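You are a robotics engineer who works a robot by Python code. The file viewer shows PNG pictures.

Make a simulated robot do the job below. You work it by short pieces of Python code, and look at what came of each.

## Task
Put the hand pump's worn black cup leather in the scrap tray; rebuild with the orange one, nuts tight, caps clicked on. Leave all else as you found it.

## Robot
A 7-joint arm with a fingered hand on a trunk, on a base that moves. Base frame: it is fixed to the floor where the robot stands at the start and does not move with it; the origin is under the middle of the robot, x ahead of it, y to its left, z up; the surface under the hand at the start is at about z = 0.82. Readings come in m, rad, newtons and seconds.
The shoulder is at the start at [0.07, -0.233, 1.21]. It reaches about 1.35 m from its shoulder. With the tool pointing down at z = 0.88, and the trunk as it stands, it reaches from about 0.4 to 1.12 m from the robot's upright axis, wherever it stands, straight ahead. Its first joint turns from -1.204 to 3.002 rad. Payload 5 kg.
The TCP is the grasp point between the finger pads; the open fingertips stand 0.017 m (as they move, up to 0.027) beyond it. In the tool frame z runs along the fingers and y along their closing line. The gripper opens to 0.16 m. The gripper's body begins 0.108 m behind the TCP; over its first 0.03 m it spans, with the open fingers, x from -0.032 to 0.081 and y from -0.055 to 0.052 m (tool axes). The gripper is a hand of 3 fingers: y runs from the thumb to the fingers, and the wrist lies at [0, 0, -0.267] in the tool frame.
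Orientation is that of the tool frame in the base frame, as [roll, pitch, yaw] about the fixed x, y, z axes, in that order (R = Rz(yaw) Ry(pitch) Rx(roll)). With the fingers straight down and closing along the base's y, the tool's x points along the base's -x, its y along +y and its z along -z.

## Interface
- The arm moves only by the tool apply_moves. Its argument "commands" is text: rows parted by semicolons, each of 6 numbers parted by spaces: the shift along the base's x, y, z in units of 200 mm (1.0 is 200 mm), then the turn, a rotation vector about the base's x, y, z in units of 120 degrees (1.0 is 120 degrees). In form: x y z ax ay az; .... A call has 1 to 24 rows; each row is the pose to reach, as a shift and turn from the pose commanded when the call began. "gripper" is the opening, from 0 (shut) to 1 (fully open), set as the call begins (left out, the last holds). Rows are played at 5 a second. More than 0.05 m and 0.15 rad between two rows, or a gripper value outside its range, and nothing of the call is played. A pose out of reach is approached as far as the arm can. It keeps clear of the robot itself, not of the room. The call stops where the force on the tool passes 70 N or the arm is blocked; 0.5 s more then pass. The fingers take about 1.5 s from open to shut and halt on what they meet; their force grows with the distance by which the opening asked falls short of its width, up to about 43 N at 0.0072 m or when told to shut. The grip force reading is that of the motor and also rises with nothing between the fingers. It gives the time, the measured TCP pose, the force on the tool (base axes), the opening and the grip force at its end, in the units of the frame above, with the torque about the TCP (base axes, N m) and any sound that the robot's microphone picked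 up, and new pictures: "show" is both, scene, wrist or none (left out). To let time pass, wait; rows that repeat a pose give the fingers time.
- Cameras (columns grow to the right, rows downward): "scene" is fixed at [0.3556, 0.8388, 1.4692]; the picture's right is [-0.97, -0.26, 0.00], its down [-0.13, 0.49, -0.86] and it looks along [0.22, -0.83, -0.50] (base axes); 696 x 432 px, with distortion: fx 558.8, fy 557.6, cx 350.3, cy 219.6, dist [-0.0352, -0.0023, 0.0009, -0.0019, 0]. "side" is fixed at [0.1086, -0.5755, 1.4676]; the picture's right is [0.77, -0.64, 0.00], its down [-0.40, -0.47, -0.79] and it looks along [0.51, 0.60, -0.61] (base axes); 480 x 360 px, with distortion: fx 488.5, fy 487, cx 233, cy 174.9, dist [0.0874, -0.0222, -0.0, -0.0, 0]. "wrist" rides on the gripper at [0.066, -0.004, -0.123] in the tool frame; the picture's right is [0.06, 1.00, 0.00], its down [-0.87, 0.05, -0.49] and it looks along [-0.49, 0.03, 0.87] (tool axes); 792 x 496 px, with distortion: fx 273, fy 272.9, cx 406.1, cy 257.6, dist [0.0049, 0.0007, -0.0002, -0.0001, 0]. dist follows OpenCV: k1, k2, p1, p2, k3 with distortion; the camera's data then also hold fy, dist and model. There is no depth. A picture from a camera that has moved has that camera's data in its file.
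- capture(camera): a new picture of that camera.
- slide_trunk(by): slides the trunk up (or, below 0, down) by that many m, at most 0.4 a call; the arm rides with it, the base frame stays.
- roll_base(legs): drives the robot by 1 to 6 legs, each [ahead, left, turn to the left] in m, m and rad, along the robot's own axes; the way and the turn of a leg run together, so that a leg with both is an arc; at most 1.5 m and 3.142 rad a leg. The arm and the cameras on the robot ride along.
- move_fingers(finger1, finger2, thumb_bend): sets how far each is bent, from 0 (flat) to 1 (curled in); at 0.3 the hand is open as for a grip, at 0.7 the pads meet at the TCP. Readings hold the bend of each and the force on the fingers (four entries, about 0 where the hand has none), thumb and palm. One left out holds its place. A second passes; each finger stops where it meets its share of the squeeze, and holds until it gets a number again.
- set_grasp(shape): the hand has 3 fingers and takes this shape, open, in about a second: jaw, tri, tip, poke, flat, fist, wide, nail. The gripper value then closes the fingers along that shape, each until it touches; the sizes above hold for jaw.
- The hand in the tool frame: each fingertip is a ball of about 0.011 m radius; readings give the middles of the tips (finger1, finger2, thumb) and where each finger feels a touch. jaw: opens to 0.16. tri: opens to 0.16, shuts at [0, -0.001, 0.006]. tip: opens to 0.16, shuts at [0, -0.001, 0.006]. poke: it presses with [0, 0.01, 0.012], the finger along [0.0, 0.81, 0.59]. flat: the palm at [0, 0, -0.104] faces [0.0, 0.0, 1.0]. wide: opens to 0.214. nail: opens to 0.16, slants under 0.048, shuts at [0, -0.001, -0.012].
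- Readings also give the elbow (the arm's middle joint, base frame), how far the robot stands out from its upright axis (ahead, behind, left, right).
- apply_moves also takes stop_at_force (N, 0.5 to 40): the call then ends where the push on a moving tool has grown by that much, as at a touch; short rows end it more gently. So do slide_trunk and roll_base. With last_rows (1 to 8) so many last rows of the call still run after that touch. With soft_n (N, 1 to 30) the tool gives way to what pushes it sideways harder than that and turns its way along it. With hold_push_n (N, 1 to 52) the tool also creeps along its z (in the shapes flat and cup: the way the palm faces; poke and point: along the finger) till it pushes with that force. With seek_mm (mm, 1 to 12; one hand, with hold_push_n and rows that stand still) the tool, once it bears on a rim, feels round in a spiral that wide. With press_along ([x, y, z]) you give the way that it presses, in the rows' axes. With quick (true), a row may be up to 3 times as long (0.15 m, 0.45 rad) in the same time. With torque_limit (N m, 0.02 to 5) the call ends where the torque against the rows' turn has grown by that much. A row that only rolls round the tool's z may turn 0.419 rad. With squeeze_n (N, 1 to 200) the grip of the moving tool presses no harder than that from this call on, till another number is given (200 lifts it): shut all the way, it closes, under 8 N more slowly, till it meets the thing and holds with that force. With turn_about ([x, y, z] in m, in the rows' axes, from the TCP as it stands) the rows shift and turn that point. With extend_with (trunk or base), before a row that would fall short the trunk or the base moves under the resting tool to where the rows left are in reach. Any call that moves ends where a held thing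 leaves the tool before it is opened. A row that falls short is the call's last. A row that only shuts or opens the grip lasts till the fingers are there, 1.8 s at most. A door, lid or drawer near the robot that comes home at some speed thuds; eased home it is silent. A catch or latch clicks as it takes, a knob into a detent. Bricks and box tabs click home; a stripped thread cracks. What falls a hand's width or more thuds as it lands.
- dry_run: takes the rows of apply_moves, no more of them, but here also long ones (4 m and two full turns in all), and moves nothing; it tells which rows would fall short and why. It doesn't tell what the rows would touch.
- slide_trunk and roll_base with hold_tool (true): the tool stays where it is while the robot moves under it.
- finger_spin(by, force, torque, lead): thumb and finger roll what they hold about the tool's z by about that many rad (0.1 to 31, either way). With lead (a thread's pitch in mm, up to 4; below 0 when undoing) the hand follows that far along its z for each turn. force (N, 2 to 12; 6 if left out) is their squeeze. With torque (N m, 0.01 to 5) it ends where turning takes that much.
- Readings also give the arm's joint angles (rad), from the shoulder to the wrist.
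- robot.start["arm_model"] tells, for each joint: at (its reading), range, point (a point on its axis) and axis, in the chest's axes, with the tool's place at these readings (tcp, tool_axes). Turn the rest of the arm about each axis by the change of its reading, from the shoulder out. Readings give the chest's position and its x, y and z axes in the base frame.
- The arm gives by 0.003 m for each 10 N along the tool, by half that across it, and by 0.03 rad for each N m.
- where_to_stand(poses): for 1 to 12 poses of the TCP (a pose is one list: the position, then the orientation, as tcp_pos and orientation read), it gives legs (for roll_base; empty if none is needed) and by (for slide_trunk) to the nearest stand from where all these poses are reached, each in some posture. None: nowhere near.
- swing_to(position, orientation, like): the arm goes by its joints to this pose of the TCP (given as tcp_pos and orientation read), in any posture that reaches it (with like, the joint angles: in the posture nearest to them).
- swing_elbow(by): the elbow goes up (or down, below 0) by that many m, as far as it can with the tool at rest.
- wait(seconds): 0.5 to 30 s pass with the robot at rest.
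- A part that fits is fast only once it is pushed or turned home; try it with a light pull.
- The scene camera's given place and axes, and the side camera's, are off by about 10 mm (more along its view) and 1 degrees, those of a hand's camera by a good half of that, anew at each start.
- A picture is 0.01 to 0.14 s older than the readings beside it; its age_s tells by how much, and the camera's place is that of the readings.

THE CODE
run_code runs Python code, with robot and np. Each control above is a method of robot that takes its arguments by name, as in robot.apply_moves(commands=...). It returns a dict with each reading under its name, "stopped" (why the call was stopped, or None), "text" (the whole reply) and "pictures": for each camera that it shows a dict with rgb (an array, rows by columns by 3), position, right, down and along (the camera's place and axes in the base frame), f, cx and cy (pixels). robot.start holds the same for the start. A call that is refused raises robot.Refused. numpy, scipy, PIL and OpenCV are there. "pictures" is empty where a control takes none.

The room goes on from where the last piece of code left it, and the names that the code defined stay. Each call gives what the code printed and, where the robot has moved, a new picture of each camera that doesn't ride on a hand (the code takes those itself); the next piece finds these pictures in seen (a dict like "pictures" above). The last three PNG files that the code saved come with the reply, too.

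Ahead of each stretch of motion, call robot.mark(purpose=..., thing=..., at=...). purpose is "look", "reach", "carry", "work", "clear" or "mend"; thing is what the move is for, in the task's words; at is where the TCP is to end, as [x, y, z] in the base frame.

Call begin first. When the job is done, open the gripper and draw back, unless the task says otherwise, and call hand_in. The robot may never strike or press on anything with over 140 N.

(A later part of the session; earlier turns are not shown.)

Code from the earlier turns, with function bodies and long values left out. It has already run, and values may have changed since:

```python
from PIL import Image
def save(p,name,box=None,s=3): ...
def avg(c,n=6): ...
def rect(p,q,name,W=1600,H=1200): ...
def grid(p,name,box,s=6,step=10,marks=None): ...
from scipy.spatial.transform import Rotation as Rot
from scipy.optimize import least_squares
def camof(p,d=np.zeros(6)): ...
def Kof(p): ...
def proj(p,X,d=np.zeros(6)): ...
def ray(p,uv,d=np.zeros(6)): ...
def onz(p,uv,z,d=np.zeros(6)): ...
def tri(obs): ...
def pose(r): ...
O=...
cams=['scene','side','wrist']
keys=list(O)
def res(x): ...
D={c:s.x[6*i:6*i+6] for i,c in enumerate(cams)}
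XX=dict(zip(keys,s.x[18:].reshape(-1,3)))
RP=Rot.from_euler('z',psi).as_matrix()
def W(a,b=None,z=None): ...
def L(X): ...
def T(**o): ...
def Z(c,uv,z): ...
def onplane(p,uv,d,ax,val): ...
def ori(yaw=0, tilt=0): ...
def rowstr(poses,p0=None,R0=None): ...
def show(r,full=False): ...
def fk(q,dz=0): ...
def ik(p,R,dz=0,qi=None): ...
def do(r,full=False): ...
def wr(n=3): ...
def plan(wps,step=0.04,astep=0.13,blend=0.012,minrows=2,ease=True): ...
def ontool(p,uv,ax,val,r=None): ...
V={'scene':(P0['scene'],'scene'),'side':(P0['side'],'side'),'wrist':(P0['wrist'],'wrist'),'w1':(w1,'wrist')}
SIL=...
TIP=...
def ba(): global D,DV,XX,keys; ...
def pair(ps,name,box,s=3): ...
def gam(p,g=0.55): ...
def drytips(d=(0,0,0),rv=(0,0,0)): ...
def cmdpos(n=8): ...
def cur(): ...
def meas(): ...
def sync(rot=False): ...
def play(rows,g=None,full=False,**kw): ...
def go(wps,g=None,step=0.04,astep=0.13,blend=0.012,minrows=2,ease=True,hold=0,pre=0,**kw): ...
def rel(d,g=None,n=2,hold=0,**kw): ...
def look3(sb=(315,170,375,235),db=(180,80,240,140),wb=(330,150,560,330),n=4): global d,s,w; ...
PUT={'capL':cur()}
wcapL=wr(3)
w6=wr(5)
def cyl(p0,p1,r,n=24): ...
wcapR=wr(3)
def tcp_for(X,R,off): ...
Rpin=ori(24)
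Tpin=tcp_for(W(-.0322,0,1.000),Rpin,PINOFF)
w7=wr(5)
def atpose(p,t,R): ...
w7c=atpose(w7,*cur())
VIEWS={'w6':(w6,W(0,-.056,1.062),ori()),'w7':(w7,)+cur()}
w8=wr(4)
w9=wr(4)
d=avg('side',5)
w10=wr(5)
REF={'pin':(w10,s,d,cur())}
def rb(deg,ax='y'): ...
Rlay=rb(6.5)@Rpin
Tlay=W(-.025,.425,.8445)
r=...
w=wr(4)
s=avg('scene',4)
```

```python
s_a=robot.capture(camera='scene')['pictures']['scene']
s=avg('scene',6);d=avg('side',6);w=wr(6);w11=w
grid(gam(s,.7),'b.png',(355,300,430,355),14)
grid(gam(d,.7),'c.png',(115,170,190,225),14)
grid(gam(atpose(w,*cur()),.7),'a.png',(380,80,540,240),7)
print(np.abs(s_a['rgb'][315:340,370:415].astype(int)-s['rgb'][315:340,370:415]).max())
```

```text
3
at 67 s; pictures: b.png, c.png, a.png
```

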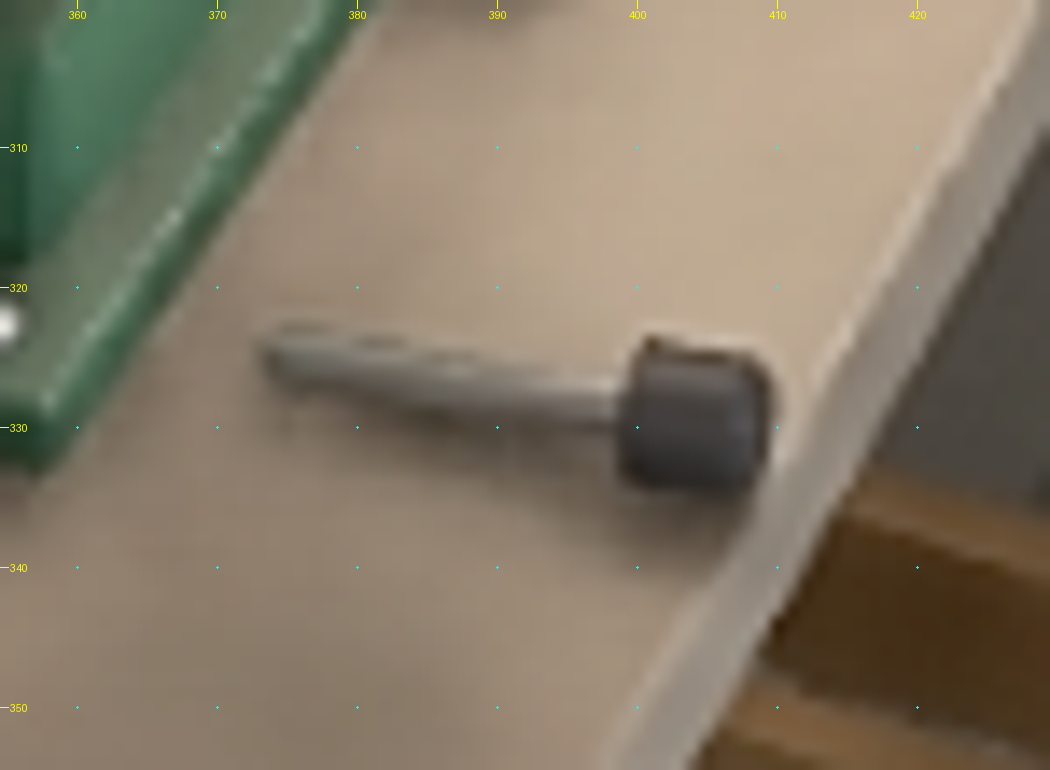

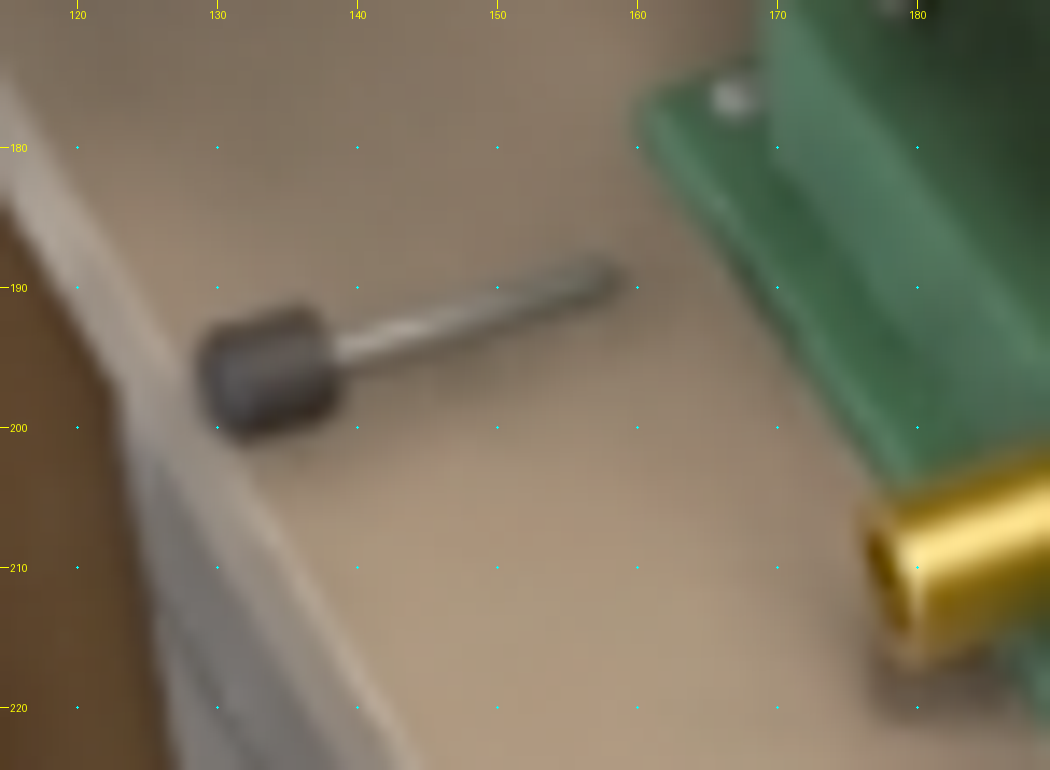

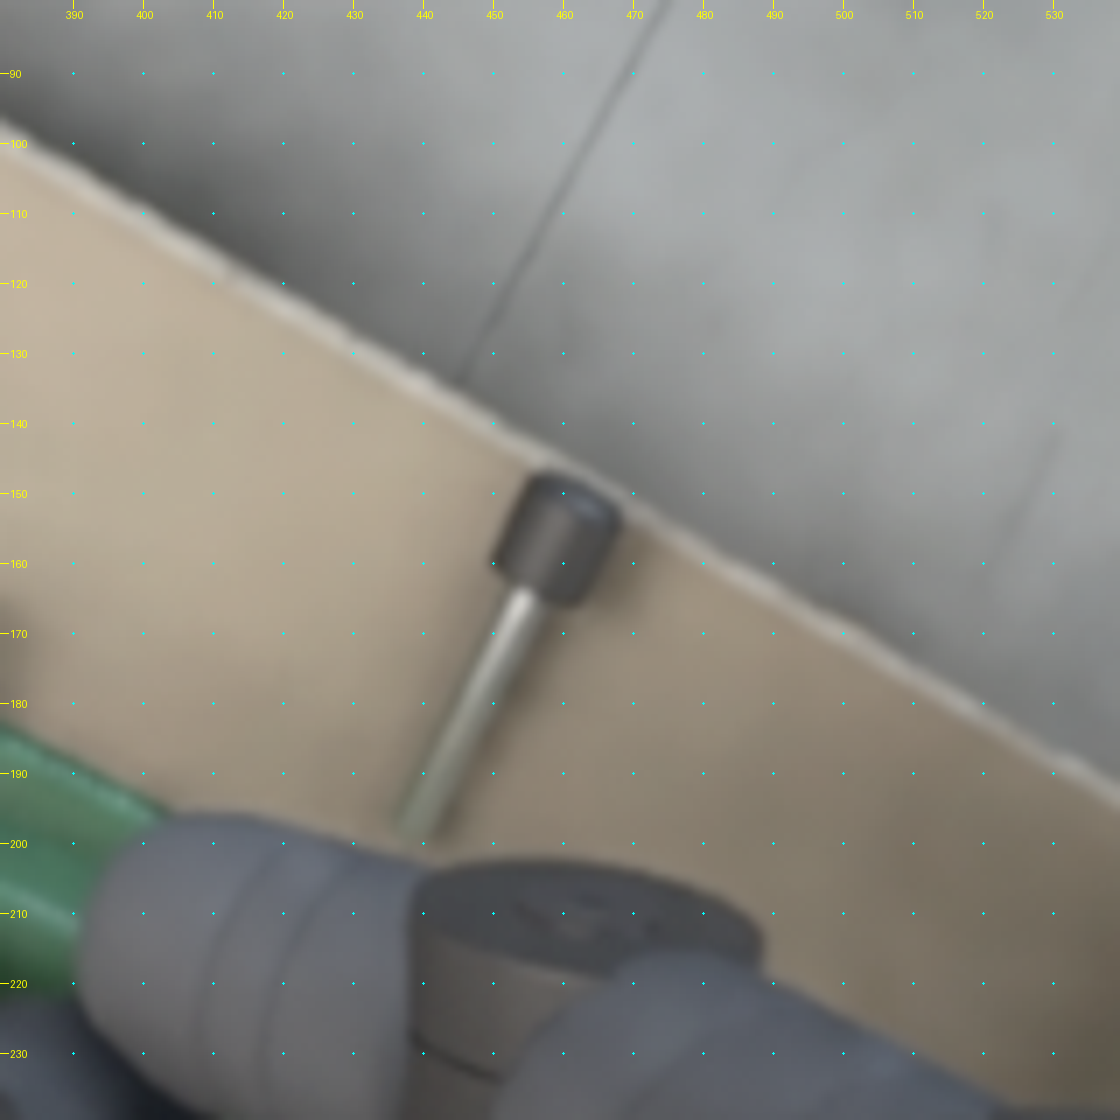

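```python
VIEWS['w11']=(w11,)+cur()
pinH=tri([(s,(404.3,329.3),D['scene']),(d,(133.7,196.3),D['side']),(atpose(w11,*cur()),(459,156.3),D['wrist'])])
pinT=tri([(s,(372.7,324.5),D['scene']),(d,(159.3,189.3),D['side']),(atpose(w11,*cur()),(438.5,200),D['wrist'])])
print(L(pinH),L(pinT))
print(onplane(w7c,[(263.5,207.5),(278,196),(333,222)],D['wrist'],0,-.011))
print(onplane(w7c,[(263.5,207.5),(254,238.5)],D['wrist'],2,1.0105))
w10c=atpose(*VIEWS['w10'])
print(onplane(w10c,[(383,340),(381,362),(455,366)],D['wrist'],0,-.011))
print('hole',onplane(w10c,[(360,333.5),(353.5,332),(366.5,335),(332.5,341),(380,357)],D['wrist'],0,-.020))
print('hole scene',onplane(REF['pin'][1],[(367,202.5)],D['scene'],0,-.020),onplane(REF['pin'][2],[(208.6,135)],D['side'],0,-.020))
print('cheek',onplane(w10c,[(332.5,341),(380,357),(328,349),(376,365)],D['wrist'],2,1.0155))
```

```text
[-0.1398  0.1036  0.8334] [-0.0838  0.1096  0.8263]
[[-0.011  -0.0798  1.0074]
 [-0.011  -0.0802  0.9864]
 [-0.011  -0.0433  0.9875]]
[[-0.0128 -0.0788  1.0105]
 [ 0.009  -0.0793  1.0105]]
[[-0.011   0.0214  0.9877]
 [-0.011   0.0216  1.0065]
 [-0.011   0.0822  0.987 ]]
hole [[-0.02    0.0017  0.9984]
 [-0.02   -0.0027  0.9991]
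 [-0.02    0.0061  0.9976]
 [-0.02   -0.0138  1.0115]
 [-0.02    0.0172  1.011 ]]
hole scene [-0.02    0.0017  1.0017] [-0.02    0.0008  1.003 ]
cheek [[-0.0245 -0.0145  1.0155]
 [-0.0251  0.0153  1.0155]
 [-0.017  -0.0145  1.0155]
 [-0.0175  0.0161  1.0155]]
at 67 s; pictures: none, as the robot has not moved
```

```python
w11c=atpose(*VIEWS['w11'])
allp=np.array([XX[k] for k in ['NL','FL','NR','FR','scNL','scNR','plNL','plNR','bNR','bNL','cup']])
grid(gam(w10c,.8),'a.png',(130,90,560,400),3,marks=proj(w10c,allp,D['wrist']))
grid(gam(w11c,.8),'b.png',(100,60,530,400),3,marks=proj(w11c,allp,D['wrist']))
im=Image.new('RGB',(1200,600))
for i,(p,box) in enumerate([(s,(245,360,275,390)),(d,(319,289,349,319))]):
    grid(gam(p,.8),'t.png',box,20);im.paste(Image.open('t.png'),(600*i,0))
im.save('c.png');import os;os.remove('t.png')
```

```text
at 67 s; pictures: a.png, b.png, c.png
```

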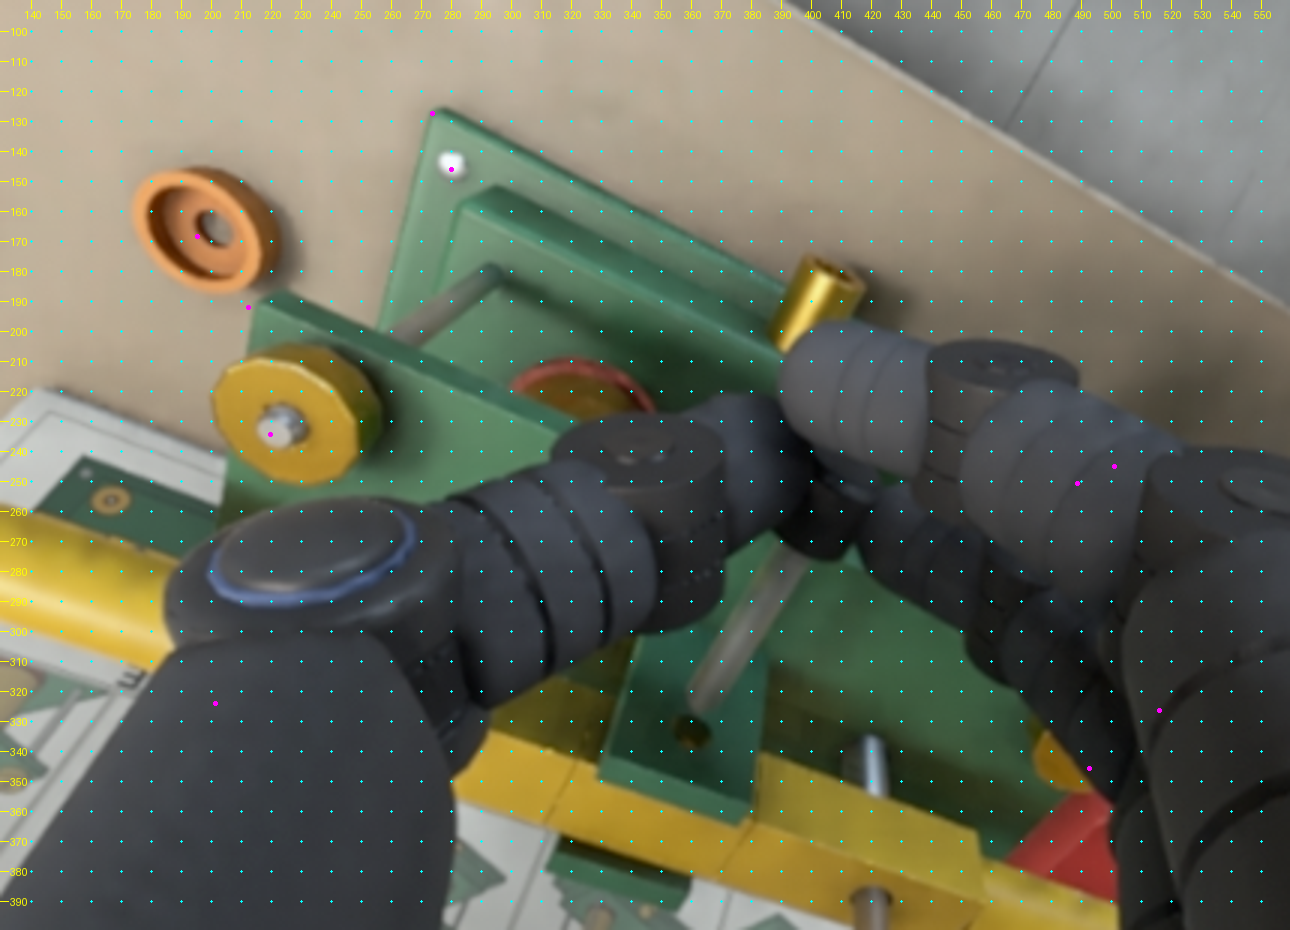

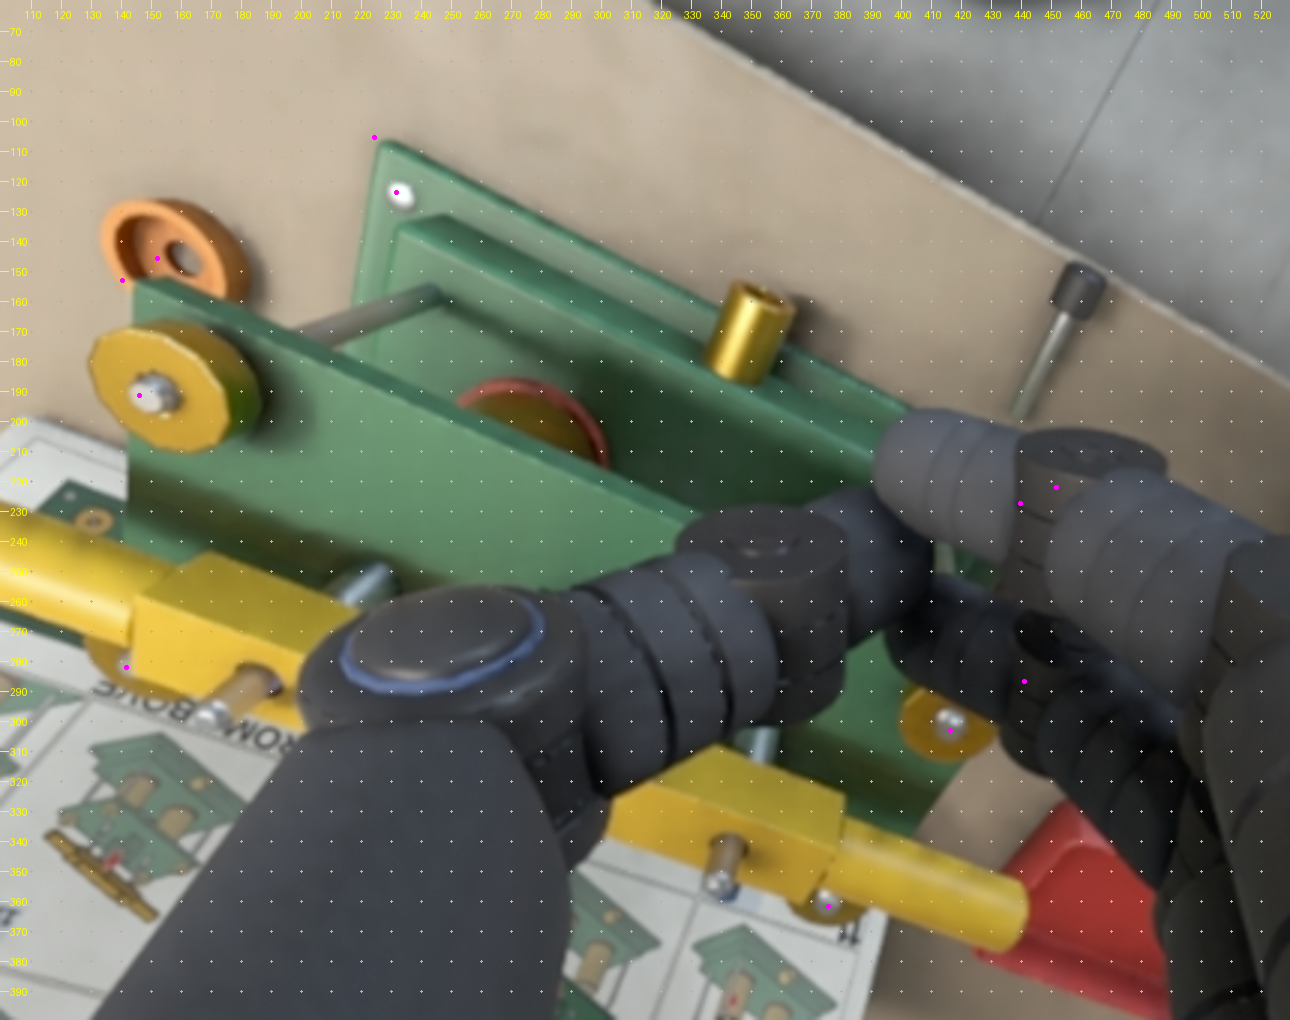

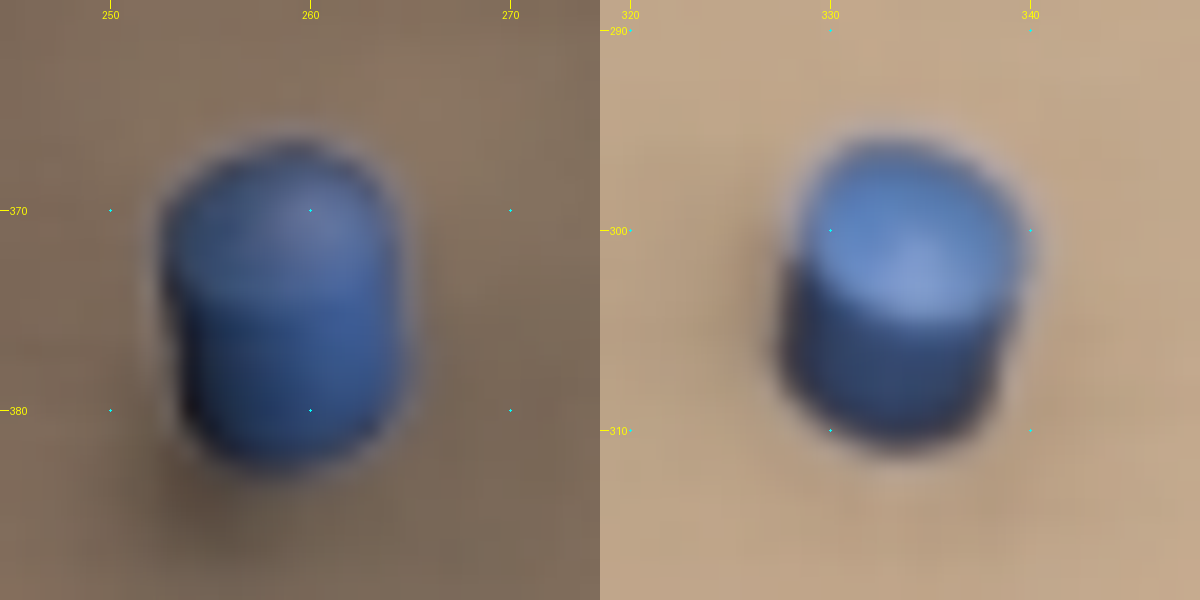

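```python
VIEWS['wcapL']=(wcapL,W(.03,.30,.88),ori());VIEWS['wcapR']=(wcapR,W(.05,-.30,.88),ori())
for k in ['w6','w7','w10','w11','wcapL','wcapR']: V[k]=(atpose(*VIEWS[k]),'wrist')
def add(v,**o):
    for k,uv in o.items(): O.setdefault(k,{})[v]=uv
add('w7',NR=(262.7,136.3),FR=(237.3,243.5),FL=(465.7,335.3),scNR=(304,88.7),scNL=(508.3,202.5),plNR=(254,95.5),bNR=(298.8,68),bNL=(520.5,196.3),cup=(218.3,112.5),levNR=(263.5,207.5))
add('w10',NR=(220.5,233.5),scNR=(279.8,144.3),plNR=(214.3,190),bNR=(273.8,126),cup=(195.3,166.3),hole=(360,333.5),levNL=(457,382.5))
add('w11',NR=(148,191),scNR=(232.8,124.5),plNR=(143.3,153),bNR=(226,106.5),NL=(416,301.5),FL=(375.3,360.5),pinH=(459,156.3),pinT=(438.5,200),levNR=(145,258.5),levNL=(379,342))
add('wcapL',tcL=(408.5,211.3));add('wcapR',tcR=(410.7,219.3))
add('scene',tcL=(258.5,370.7),pinH=(404.3,329.3),pinT=(372.7,324.5),hole=(367,202.5),levNL=(342.5,216.5))
add('side',tcR=(334.3,300),pinH=(133.7,196.3),pinT=(159.3,189.3),hole=(208.6,135),levNR=(236,153))
ZK={'tcL':0.8375,'tcR':0.8375,'pinH':0.8285,'levNL':1.0103,'levNR':1.0103}
def ba(sig=(.0007,.003)):
    global D,XX,keys,DV
    keys=list(O);wv=[v for v in V if V[v][1]=='wrist']
    X0=np.array([tri([(V[v][0],uv,D[V[v][1]]) for v,uv in O[k].items()]) for k in keys])
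    def un(x):
        Dd={c:x[6*i:6*i+6] for i,c in enumerate(cams)};E={v:x[18+6*i:24+6*i] for i,v in enumerate(wv)}
        return Dd,E,{v:Dd[V[v][1]]+E.get(v,0) for v in V},dict(zip(keys,x[18+6*len(wv):].reshape(-1,3)))
    byv={v:[k for k in keys if v in O[k]] for v in V};uvs={v:np.array([O[k][v] for k in byv[v]]) for v in V}
    def res(x):
        Dd,E,DV,kk=un(x);r=[]
        for v in V: r+=list((proj(V[v][0],np.array([kk[k] for k in byv[v]]),DV[v])-uvs[v]).ravel()/0.6)
        for v,X,uv in TIP: r+=list((proj(V[v][0],X,DV[v])[0]-uv)/1.0)
        for v,X,pts in SIL:
            c,vv=ray(V[v][0],pts,Dd['wrist']); r+=list((np.linalg.norm(np.cross(vv,X-c),axis=1)-0.011)/0.0015)
        for c,s in zip(cams,[1,1,.6]): r+=list(Dd[c][:3]/(np.array([.006,.006,.012])*s))+list(Dd[c][3:]/(0.012*s))
        for v in wv: r+=list(E[v][:3]/sig[0])+list(E[v][3:]/sig[1])
        zs=[kk[k][2] for k in ['NL','FL','NR','FR']]; r+=list((zs-np.mean(zs))/0.0003)
        r+=[(kk['scNL'][2]-kk['scNR'][2])/.0005]+[(kk[k][2]-z)/.0007 for k,z in ZK.items()]
        return np.array(r)
    s=least_squares(res,np.r_[np.concatenate([D[c] for c in cams]),np.zeros(6*len(wv)),X0.ravel()],loss='soft_l1',max_nfev=60,x_scale=.001)
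    D,E,DV,XX=un(s.x);print(D,s.cost)
    for v in E: print(v,E[v])
    for k in keys: print(k,L(XX[k]),[ (proj(V[v][0],XX[k],DV[v])[0]-uv).round(1).tolist() for v,uv in O[k].items()])
ba()
```

```text
{'scene': array([ 0.0038,  0.0002, -0.0181,  0.001 ,  0.0077, -0.0052]), 'side': array([ 0.0008,  0.0015, -0.0174,  0.0001,  0.008 , -0.0124]), 'wrist': array([-0.0011,  0.0003,  0.0044, -0.0118, -0.0014, -0.0029])} 49.95273000511918
wrist [ 0.0001 -0.0001  0.0001 -0.0003 -0.003   0.0015]
w1 [-0.      0.0001  0.0004 -0.      0.0015 -0.0014]
w6 [-0.     -0.0002  0.0007  0.0002  0.0026 -0.001 ]
w7 [ 0.      0.0006  0.0001 -0.0024  0.0006  0.0008]
w10 [-0.0001  0.0002 -0.001  -0.0055 -0.0005  0.0018]
w11 [ 0.0001  0.0001 -0.0006  0.0027 -0.0018 -0.0017]
wcapL [ 0.0002  0.0003  0.     -0.0009  0.0005  0.0001]
wcapR [ 0.     -0.0001 -0.      0.0004  0.0001  0.    ]
NL [-0.0388  0.0981  0.9824] [[-0.0, -0.6], [0.2, -0.0], [0.1, -0.2], [-0.1, -0.1], [-0.2, -0.1], [0.3, 0.5]]
FL [0.0411 0.0982 0.9824] [[-0.0, -0.6], [-0.2, -0.3], [-0.2, 0.2], [-0.3, -0.1], [0.1, -0.1], [0.4, 0.1]]
NR [-0.0387 -0.0984  0.9827] [[-0.2, 0.1], [0.5, -0.2], [-0.5, 0.2], [0.2, -0.3], [-0.2, 0.1], [-0.3, -0.1], [0.5, -1.1], [0.2, 0.3]]
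FR [ 0.041  -0.0984  0.9825] [[-0.2, -0.4], [0.3, -0.7], [-0.2, 0.0], [0.4, -0.3], [-0.1, -0.2]]
capL [0.0006 0.0552 1.0285] [[0.1, 0.0], [-0.1, -0.0], [-0.2, -0.1], [0.1, 0.1]]
capR [ 0.0008 -0.055   1.028 ] [[0.2, 0.7], [0.2, -0.0], [0.5, -0.2], [-0.2, 0.3]]
scNL [-0.0553  0.1287  0.8337] [[0.1, -0.4], [0.3, 0.3], [-0.2, 1.3], [0.7, -0.7], [-0.0, 0.0], [-0.1, -0.1]]
scNR [-0.0547 -0.1276  0.8338] [[-0.3, 0.1], [0.3, 0.2], [-0.3, 2.4], [-0.4, -0.0], [0.7, -0.3], [0.2, -0.4], [-0.0, 0.2], [-0.0, -0.2]]
shTL [0.256  0.1657 1.0861] [[-0.3, -0.2], [-0.1, -0.1], [-0.1, -0.4]]
shBL [0.1065 0.1663 0.8229] [[-0.1, -0.0], [-0.0, -0.1]]
shBR [ 0.107  -0.2552  0.8245] [[-0.2, 0.1], [-1.5, -0.5], [0.6, 0.5]]
cup [ 0.0078 -0.2005  0.8339] [[0.0, -0.2], [-0.1, 0.2], [0.0, -0.1], [-0.0, 0.2]]
plNL [-0.0536  0.1145  0.9674] [[0.5, -0.4], [0.3, 0.6], [0.8, 0.1], [0.0, 0.3], [-0.1, -0.2]]
plNR [-0.0536 -0.1141  0.966 ] [[0.3, 0.4], [-0.3, 0.1], [0.6, -0.2], [0.1, -0.1], [-0.2, 0.2], [0.2, 0.2], [-0.4, -0.1], [-0.1, 0.1]]
bNR [-0.0681 -0.1383  0.8309] [[-0.0, -0.0], [-0.2, 0.1], [0.4, 0.1], [-0.3, 0.0], [0.6, 0.1], [-0.2, 0.3], [-0.1, -0.1], [-0.0, -0.4]]
bNL [-0.0677  0.1392  0.8302] [[0.3, 0.5], [0.1, -0.5], [0.3, -0.6], [-0.5, 0.4], [-0.1, -0.1], [0.1, 0.4]]
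levNR [-0.0105 -0.0791  1.01  ] [[0.0, 0.3], [-0.2, -0.1], [-0.9, 0.1]]
hole [-0.0191  0.0015  1.0012] [[0.0, 0.0], [-0.2, -0.2], [-0.2, 0.2]]
levNL [-0.0111  0.08    1.0096] [[-0.0, 4.5], [-0.0, -0.3], [1.1, 0.4]]
pinH [-0.1394  0.1039  0.8291] [[0.0, -0.1], [-0.3, 0.4], [0.1, 0.7]]
pinT [-0.0831  0.1105  0.8241] [[-0.5, -0.1], [-0.1, 0.3], [-0.5, -0.6]]
tcL [0.0273 0.3008 0.8374] [[0.1, 0.1], [0.4, -0.0]]
tcR [ 0.0518 -0.2978  0.8375] [[0.0, -0.1], [0.1, -0.1]]
at 67 s; pictures: none, as the robot has not moved
```

```python
C=np.mean([XX[k] for k in ['NL','FL','NR','FR']],0);C[2]=0;print(C)
dd=(XX['NL']+XX['FL']-XX['NR']-XX['FR']);print(np.degrees(np.arctan2(dd[1],dd[0])))
for k in PUT: print(k,L(PUT[k][0]))
print(robot.dry_run(commands=rowstr([(W(0,.044,1.01),ori(90)),(W(-.085,.379,1.05),ori(90)),(W(-.085,.379,.84),ori(90))]))['text'])
robot.mark(purpose='reach',thing='yellow lever',at=list(W(0,.044,1.0095)))
r=go([(W(-.06,.048,1.062),ori(55)),(W(0,.044,1.06),ori(90)),(W(0,.044,1.042),ori(90))],g=0.04,step=0.03,blend=0.008)
w=wr(5);w12=w;VIEWS['w12']=(w,)+cur();wc=atpose(*VIEWS['w12'])
rods=[W(0,b,z) for b in(.055,-.055) for z in(1.010,1.0225)]
grid(gam(wc,.8),'a.png',(250,20,560,340),4,marks=proj(wc,np.r_[rods,[XX[k] for k in ['NL','NR','FL','FR','levNL','levNR']]],D['wrist']))
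```

```text
[ 0.5573 -0.0134  0.    ]
79.25143010899195
capL [0.0288 0.3002 0.8392]
capR [ 0.049  -0.2999  0.8389]
every row is in reach
fingertips at the last pose, as now bent (base frame): [[0.537, 0.361, 0.835], [0.541, 0.391, 0.836], [0.551, 0.374, 0.837]]
t 70.0 L [0.002  0.0438 1.0418] rpy [-0.38  0.   90.02] F [ 0.3  0.1 -0.8] Tq [-0.01  0.04 -0.02] open 0.0413 ff 0.0 stop None
    finger forces: [0.1, 0.0, 0.0, 0.0, 0.1, 0.0]
    fingertips: [[0.0145, 0.0303, 0.0058], [-0.0152, 0.0295, 0.006], [-0.0004, -0.0322, 0.0051]]
    joints allow a turn about the tool's z of: [2.618, -3.491]
at 70 s; pictures: scene, side, a.png
```

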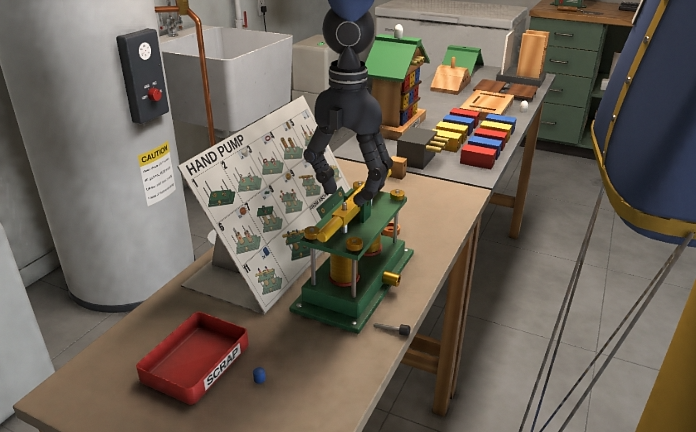

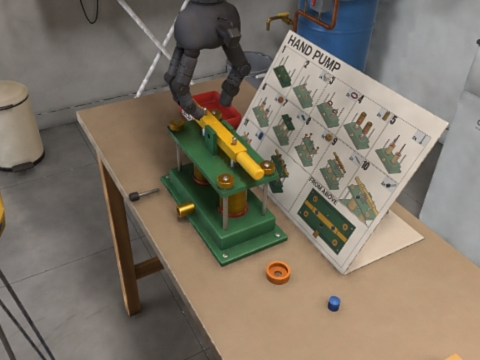

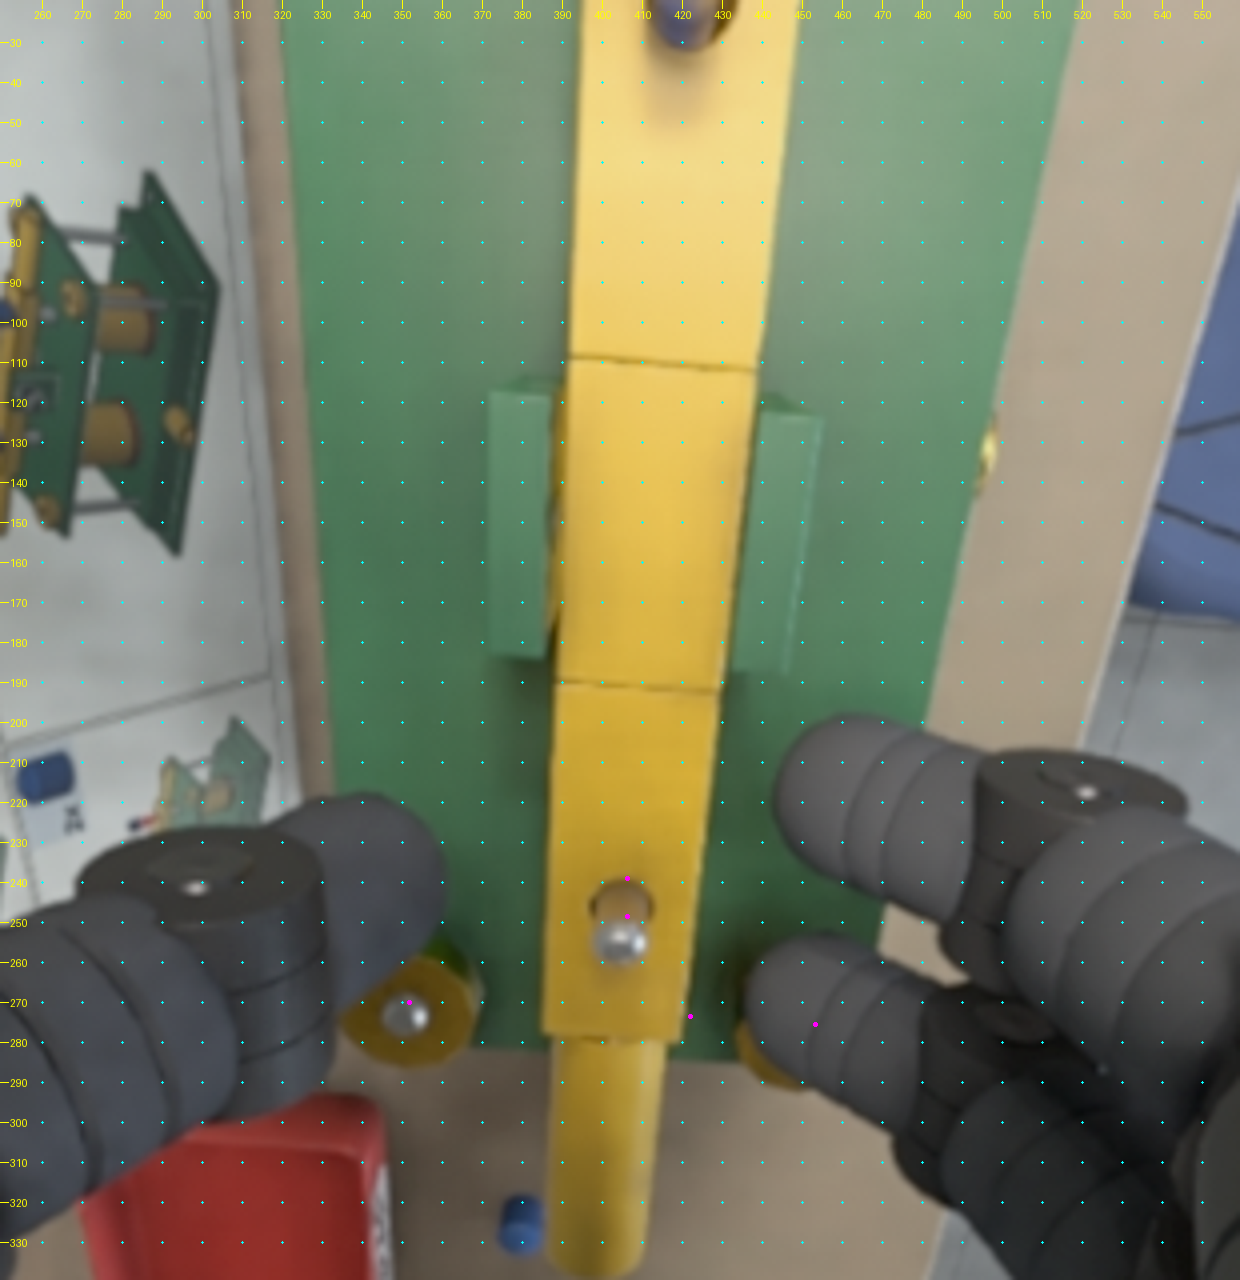

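```python
V['w12']=(wc,'wrist');add('w12',FL=(350.8,273.5),tcL=(379.7,327.3))
print(proj(wc,[XX[k] for k in ['NR','FR','shBL','shTL','pinH','pinT','shBR']],D['wrist']),proj(w12,XX['FL'],D['wrist']))
save(gam(w12,.8),'a.png',None,2)
```

```text
[[ 523.4282 -108.4443]
 [ 334.5339 -126.5445]
 [ 326.6726  246.8268]
 [ -77.9868  456.8705]
 [ 512.3351  217.5824]
 [ 467.6531  218.2699]
 [ 264.3412 -371.7931]] [[355.5276 269.4066]]
at 70 s; pictures: a.png
```

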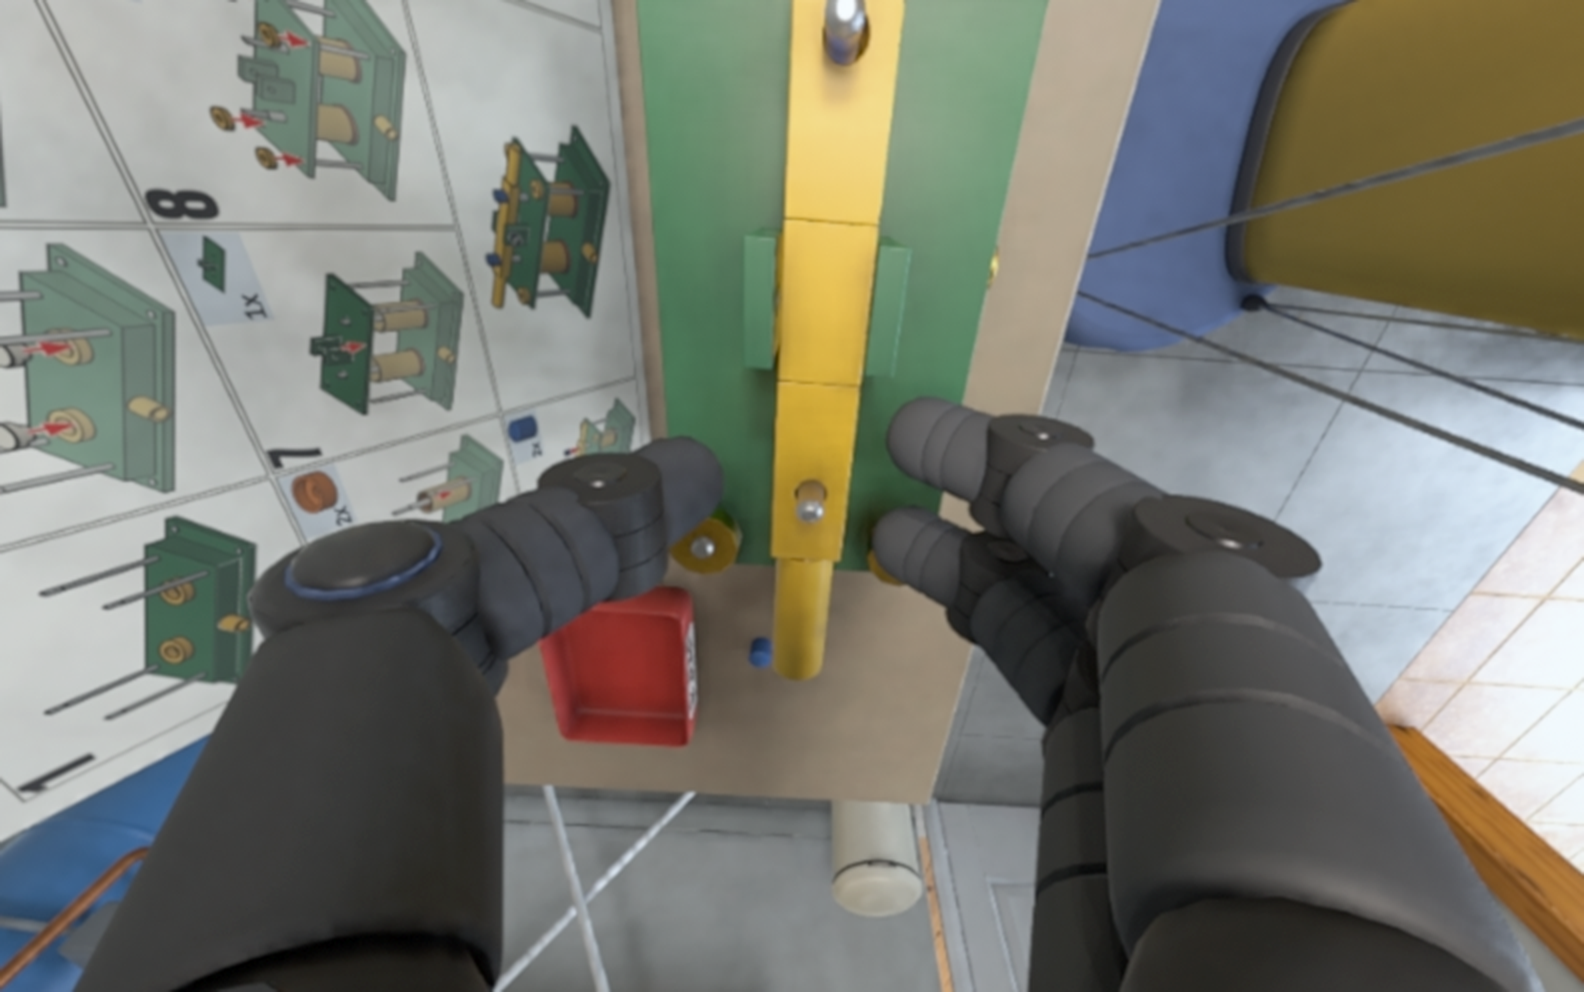

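```python
add('scene',ckL=(363.3,199.5),ckR=(370.3,192.7));add('w1',ckL=(341,174),ckR=(290,170.5));add('w6',ckL=(526,191.5),ckR=(475,187.5))
add('w7',ckL=(418,266.5));add('w10',ckL=(380,357),ckR=(332.5,341));add('w12',ckL=(446.3,187.7),ckR=(455.5,123.3))
O['levNL'].pop('w10')
ba()
```

```text
{'scene': array([ 0.005 ,  0.0006, -0.0193,  0.0009,  0.0065, -0.0041]), 'side': array([ 0.0001,  0.002 , -0.0169,  0.0012,  0.008 , -0.0136]), 'wrist': array([ 0.    , -0.0002,  0.0044, -0.0137, -0.0026, -0.0039])} 54.51881519788885
wrist [ 0.0002 -0.0001  0.      0.0002 -0.0018  0.0019]
w1 [ 0.0004  0.0002  0.0004  0.0007  0.0017 -0.0014]
w6 [-0.     -0.0003  0.0006  0.0003  0.004  -0.0005]
w7 [ 0.0005  0.0011  0.     -0.0022  0.0007  0.0005]
w10 [-0.0005  0.0002 -0.     -0.0053 -0.      0.002 ]
w11 [ 0.0003  0.0004 -0.0005  0.0025 -0.0011 -0.0013]
wcapL [-0.0001  0.0003  0.     -0.001  -0.0002 -0.    ]
wcapR [ 0.     -0.0001 -0.      0.0002  0.0001  0.    ]
w12 [ 0.0004 -0.002  -0.0014 -0.0006  0.0009 -0.0008]
NL [-0.0403  0.0994  0.9823] [[-0.1, -0.4], [0.2, -0.1], [0.1, -0.2], [-0.2, -0.2], [-0.0, 0.0], [0.3, 0.4]]
FL [0.0397 0.0996 0.9824] [[-0.1, -0.4], [-0.3, -0.3], [-0.2, 0.2], [-0.3, -0.1], [-0.1, -0.1], [0.4, -0.1], [-0.0, 0.2]]
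NR [-0.0401 -0.0972  0.9825] [[-0.2, 0.1], [0.5, -0.2], [-0.6, 0.2], [-0.0, -0.4], [-0.2, 0.2], [-0.4, -0.0], [0.7, -0.7], [0.3, 0.3]]
FR [ 0.0398 -0.0971  0.9824] [[-0.3, -0.3], [0.3, -0.7], [-0.2, 0.1], [0.3, -0.3], [-0.1, -0.2]]
capL [-0.0009  0.0566  1.0286] [[-0.0, 0.1], [-0.1, -0.1], [-0.0, -0.0], [-0.0, 0.0]]
capR [-0.0006 -0.0536  1.0278] [[0.1, 0.9], [0.2, -0.0], [0.6, -0.1], [-0.3, 0.2]]
scNL [-0.0565  0.1299  0.8336] [[0.1, -0.4], [0.3, 0.3], [-0.2, 1.3], [0.8, -0.8], [-0.0, 0.0], [-0.1, -0.1]]
scNR [-0.0558 -0.1265  0.8337] [[-0.3, 0.1], [0.3, 0.2], [-0.4, 2.3], [-0.4, 0.0], [0.6, -0.3], [0.2, -0.4], [0.2, 0.3], [-0.1, -0.2]]
shTL [0.2542 0.167  1.0866] [[-0.3, -0.2], [-0.2, -0.2], [-0.1, -0.3]]
shBL [0.1053 0.1676 0.8232] [[-0.1, -0.0], [-0.0, -0.1]]
shBR [ 0.106  -0.254   0.8247] [[-0.2, 0.0], [-1.6, -0.5], [0.7, 0.5]]
cup [ 0.0067 -0.1993  0.8338] [[-0.0, -0.2], [-0.1, 0.2], [0.1, -0.1], [-0.0, 0.2]]
plNL [-0.0551  0.1158  0.9673] [[0.4, -0.2], [0.3, 0.6], [0.8, 0.1], [-0.1, 0.1], [0.0, -0.1]]
plNR [-0.0549 -0.113   0.9657] [[0.2, 0.4], [-0.4, 0.1], [0.5, -0.2], [-0.0, -0.2], [-0.3, 0.3], [0.1, 0.2], [-0.3, 0.1], [-0.0, -0.0]]
bNR [-0.0692 -0.1371  0.8307] [[-0.1, -0.0], [-0.2, 0.1], [0.3, 0.1], [-0.3, 0.0], [0.6, 0.1], [-0.2, 0.3], [0.0, -0.2], [-0.2, -0.4]]
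bNL [-0.0689  0.1404  0.8301] [[0.3, 0.5], [0.1, -0.5], [0.2, -0.7], [-0.4, 0.3], [-0.0, -0.1], [0.0, 0.4]]
levNR [-0.012  -0.0778  1.01  ] [[-0.1, 0.2], [-0.1, -0.1], [-0.9, 0.0]]
hole [-0.0207  0.0022  1.0009] [[0.0, 0.1], [-0.0, -0.1], [-0.1, 0.5]]
levNL [-0.0123  0.0815  1.01  ] [[-0.1, 0.4], [0.9, 0.3]]
pinH [-0.1406  0.1052  0.8291] [[0.0, -0.1], [-0.3, 0.4], [0.1, 0.6]]
pinT [-0.0843  0.1118  0.8242] [[-0.5, -0.2], [-0.2, 0.3], [-0.5, -0.7]]
tcL [0.0262 0.3014 0.837 ] [[-0.0, 0.1], [0.5, -0.1], [-0.0, 0.7]]
tcR [ 0.0506 -0.2967  0.8375] [[0.0, -0.0], [0.1, -0.0]]
ckL [-0.0209  0.0176  1.0141] [[0.4, 0.1], [0.6, 0.4], [-0.5, -0.5], [1.3, 0.1], [-0.1, 0.6], [0.1, -0.6]]
ckR [-0.021  -0.0138  1.014 ] [[0.5, -0.4], [0.6, 0.2], [0.4, 0.0], [-0.5, -0.2], [0.1, -0.1]]
at 70 s; pictures: none, as the robot has not moved
```

```python
C=np.mean([XX[k] for k in ['NL','FL','NR','FR']],0);C[2]=0;print(C)
r=go([(W(-.001,.0455,1.0095),ori(90))],step=0.012)
w13=wr(4);VIEWS['w13']=(w13,)+cur()
r=rel([0,0,0],g=0.008,n=1,hold=5,squeeze_n=25)
w14=wr(4);Tlev=cur()
if min(r['finger forces'][i] for i in (0,1,4))>3:
    robot.mark(purpose='carry',thing='yellow lever',at=list(W(-.085,.38,.84)))
    r=rel([0,0,.016],n=3,stop_at_force=7)
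w15=wr(4)
pair([gam(w13,.8),gam(w14,.8),gam(w15,.8)],'a.png',(340,0,500,400),3)
s=avg('scene',4);grid(gam(s,.8),'b.png',(290,140,420,270),7)
```

```text
[ 0.5573 -0.0122  0.    ]
t 71.4 L [-0.0012  0.046   1.0076] rpy [-0.38  0.   89.97] F [ 1.1  0.2 -0.5] Tq [ 0.03 -0.01  0.02] open 0.0413 ff 0.0 stop None
    finger forces: [0.0, 0.0, 0.0, 0.0, 0.0, 0.0]
    fingertips: [[0.0145, 0.0303, 0.0058], [-0.0152, 0.0295, 0.006], [-0.0004, -0.0322, 0.0051]]
    joints allow a turn about the tool's z of: [2.618, -3.491]
t 73.3 L [-0.0011  0.0459  1.0072] rpy [-0.38  0.   89.97] F [-0.2 -0.4 -1.1] Tq [0.02 0.   0.01] open 0.0212 ff 25.0 stop None
    mean force: [-0.27, -0.05, 0.2]
    finger forces: [11.3, 10.5, 0.0, 0.0, 21.7, 0.1]
    fingertips: [[0.0157, 0.0195, 0.0066], [-0.0146, 0.0198, 0.0045], [0.0001, -0.0195, 0.0042]]
    touch: [[0.0158, 0.0117, 0.0068], [-0.0146, 0.0124, 0.0054], [-0.0003, -0.011, 0.0038]]
    joints allow a turn about the tool's z of: [2.618, -3.491]
t 74.4 L [-0.0012  0.0454  1.026 ] rpy [-0.49 -0.23 89.97] F [-0.5 -0.6 -3.2] Tq [ 0.12 -0.05  0.  ] open 0.0207 ff 25.1 stop None
    finger forces: [10.6, 10.8, 0.0, 0.0, 21.2, 0.0]
    fingertips: [[0.0157, 0.0195, 0.0066], [-0.015, 0.0196, 0.0045], [0.0001, -0.0195, 0.0042]]
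    touch: [[0.0152, 0.0115, 0.0065], [-0.0151, 0.012, 0.0046], [0.0003, -0.0106, 0.0042]]
    joints allow a turn about the tool's z of: [2.618, -3.491]
at 74 s; pictures: scene, side, a.png, b.png
```

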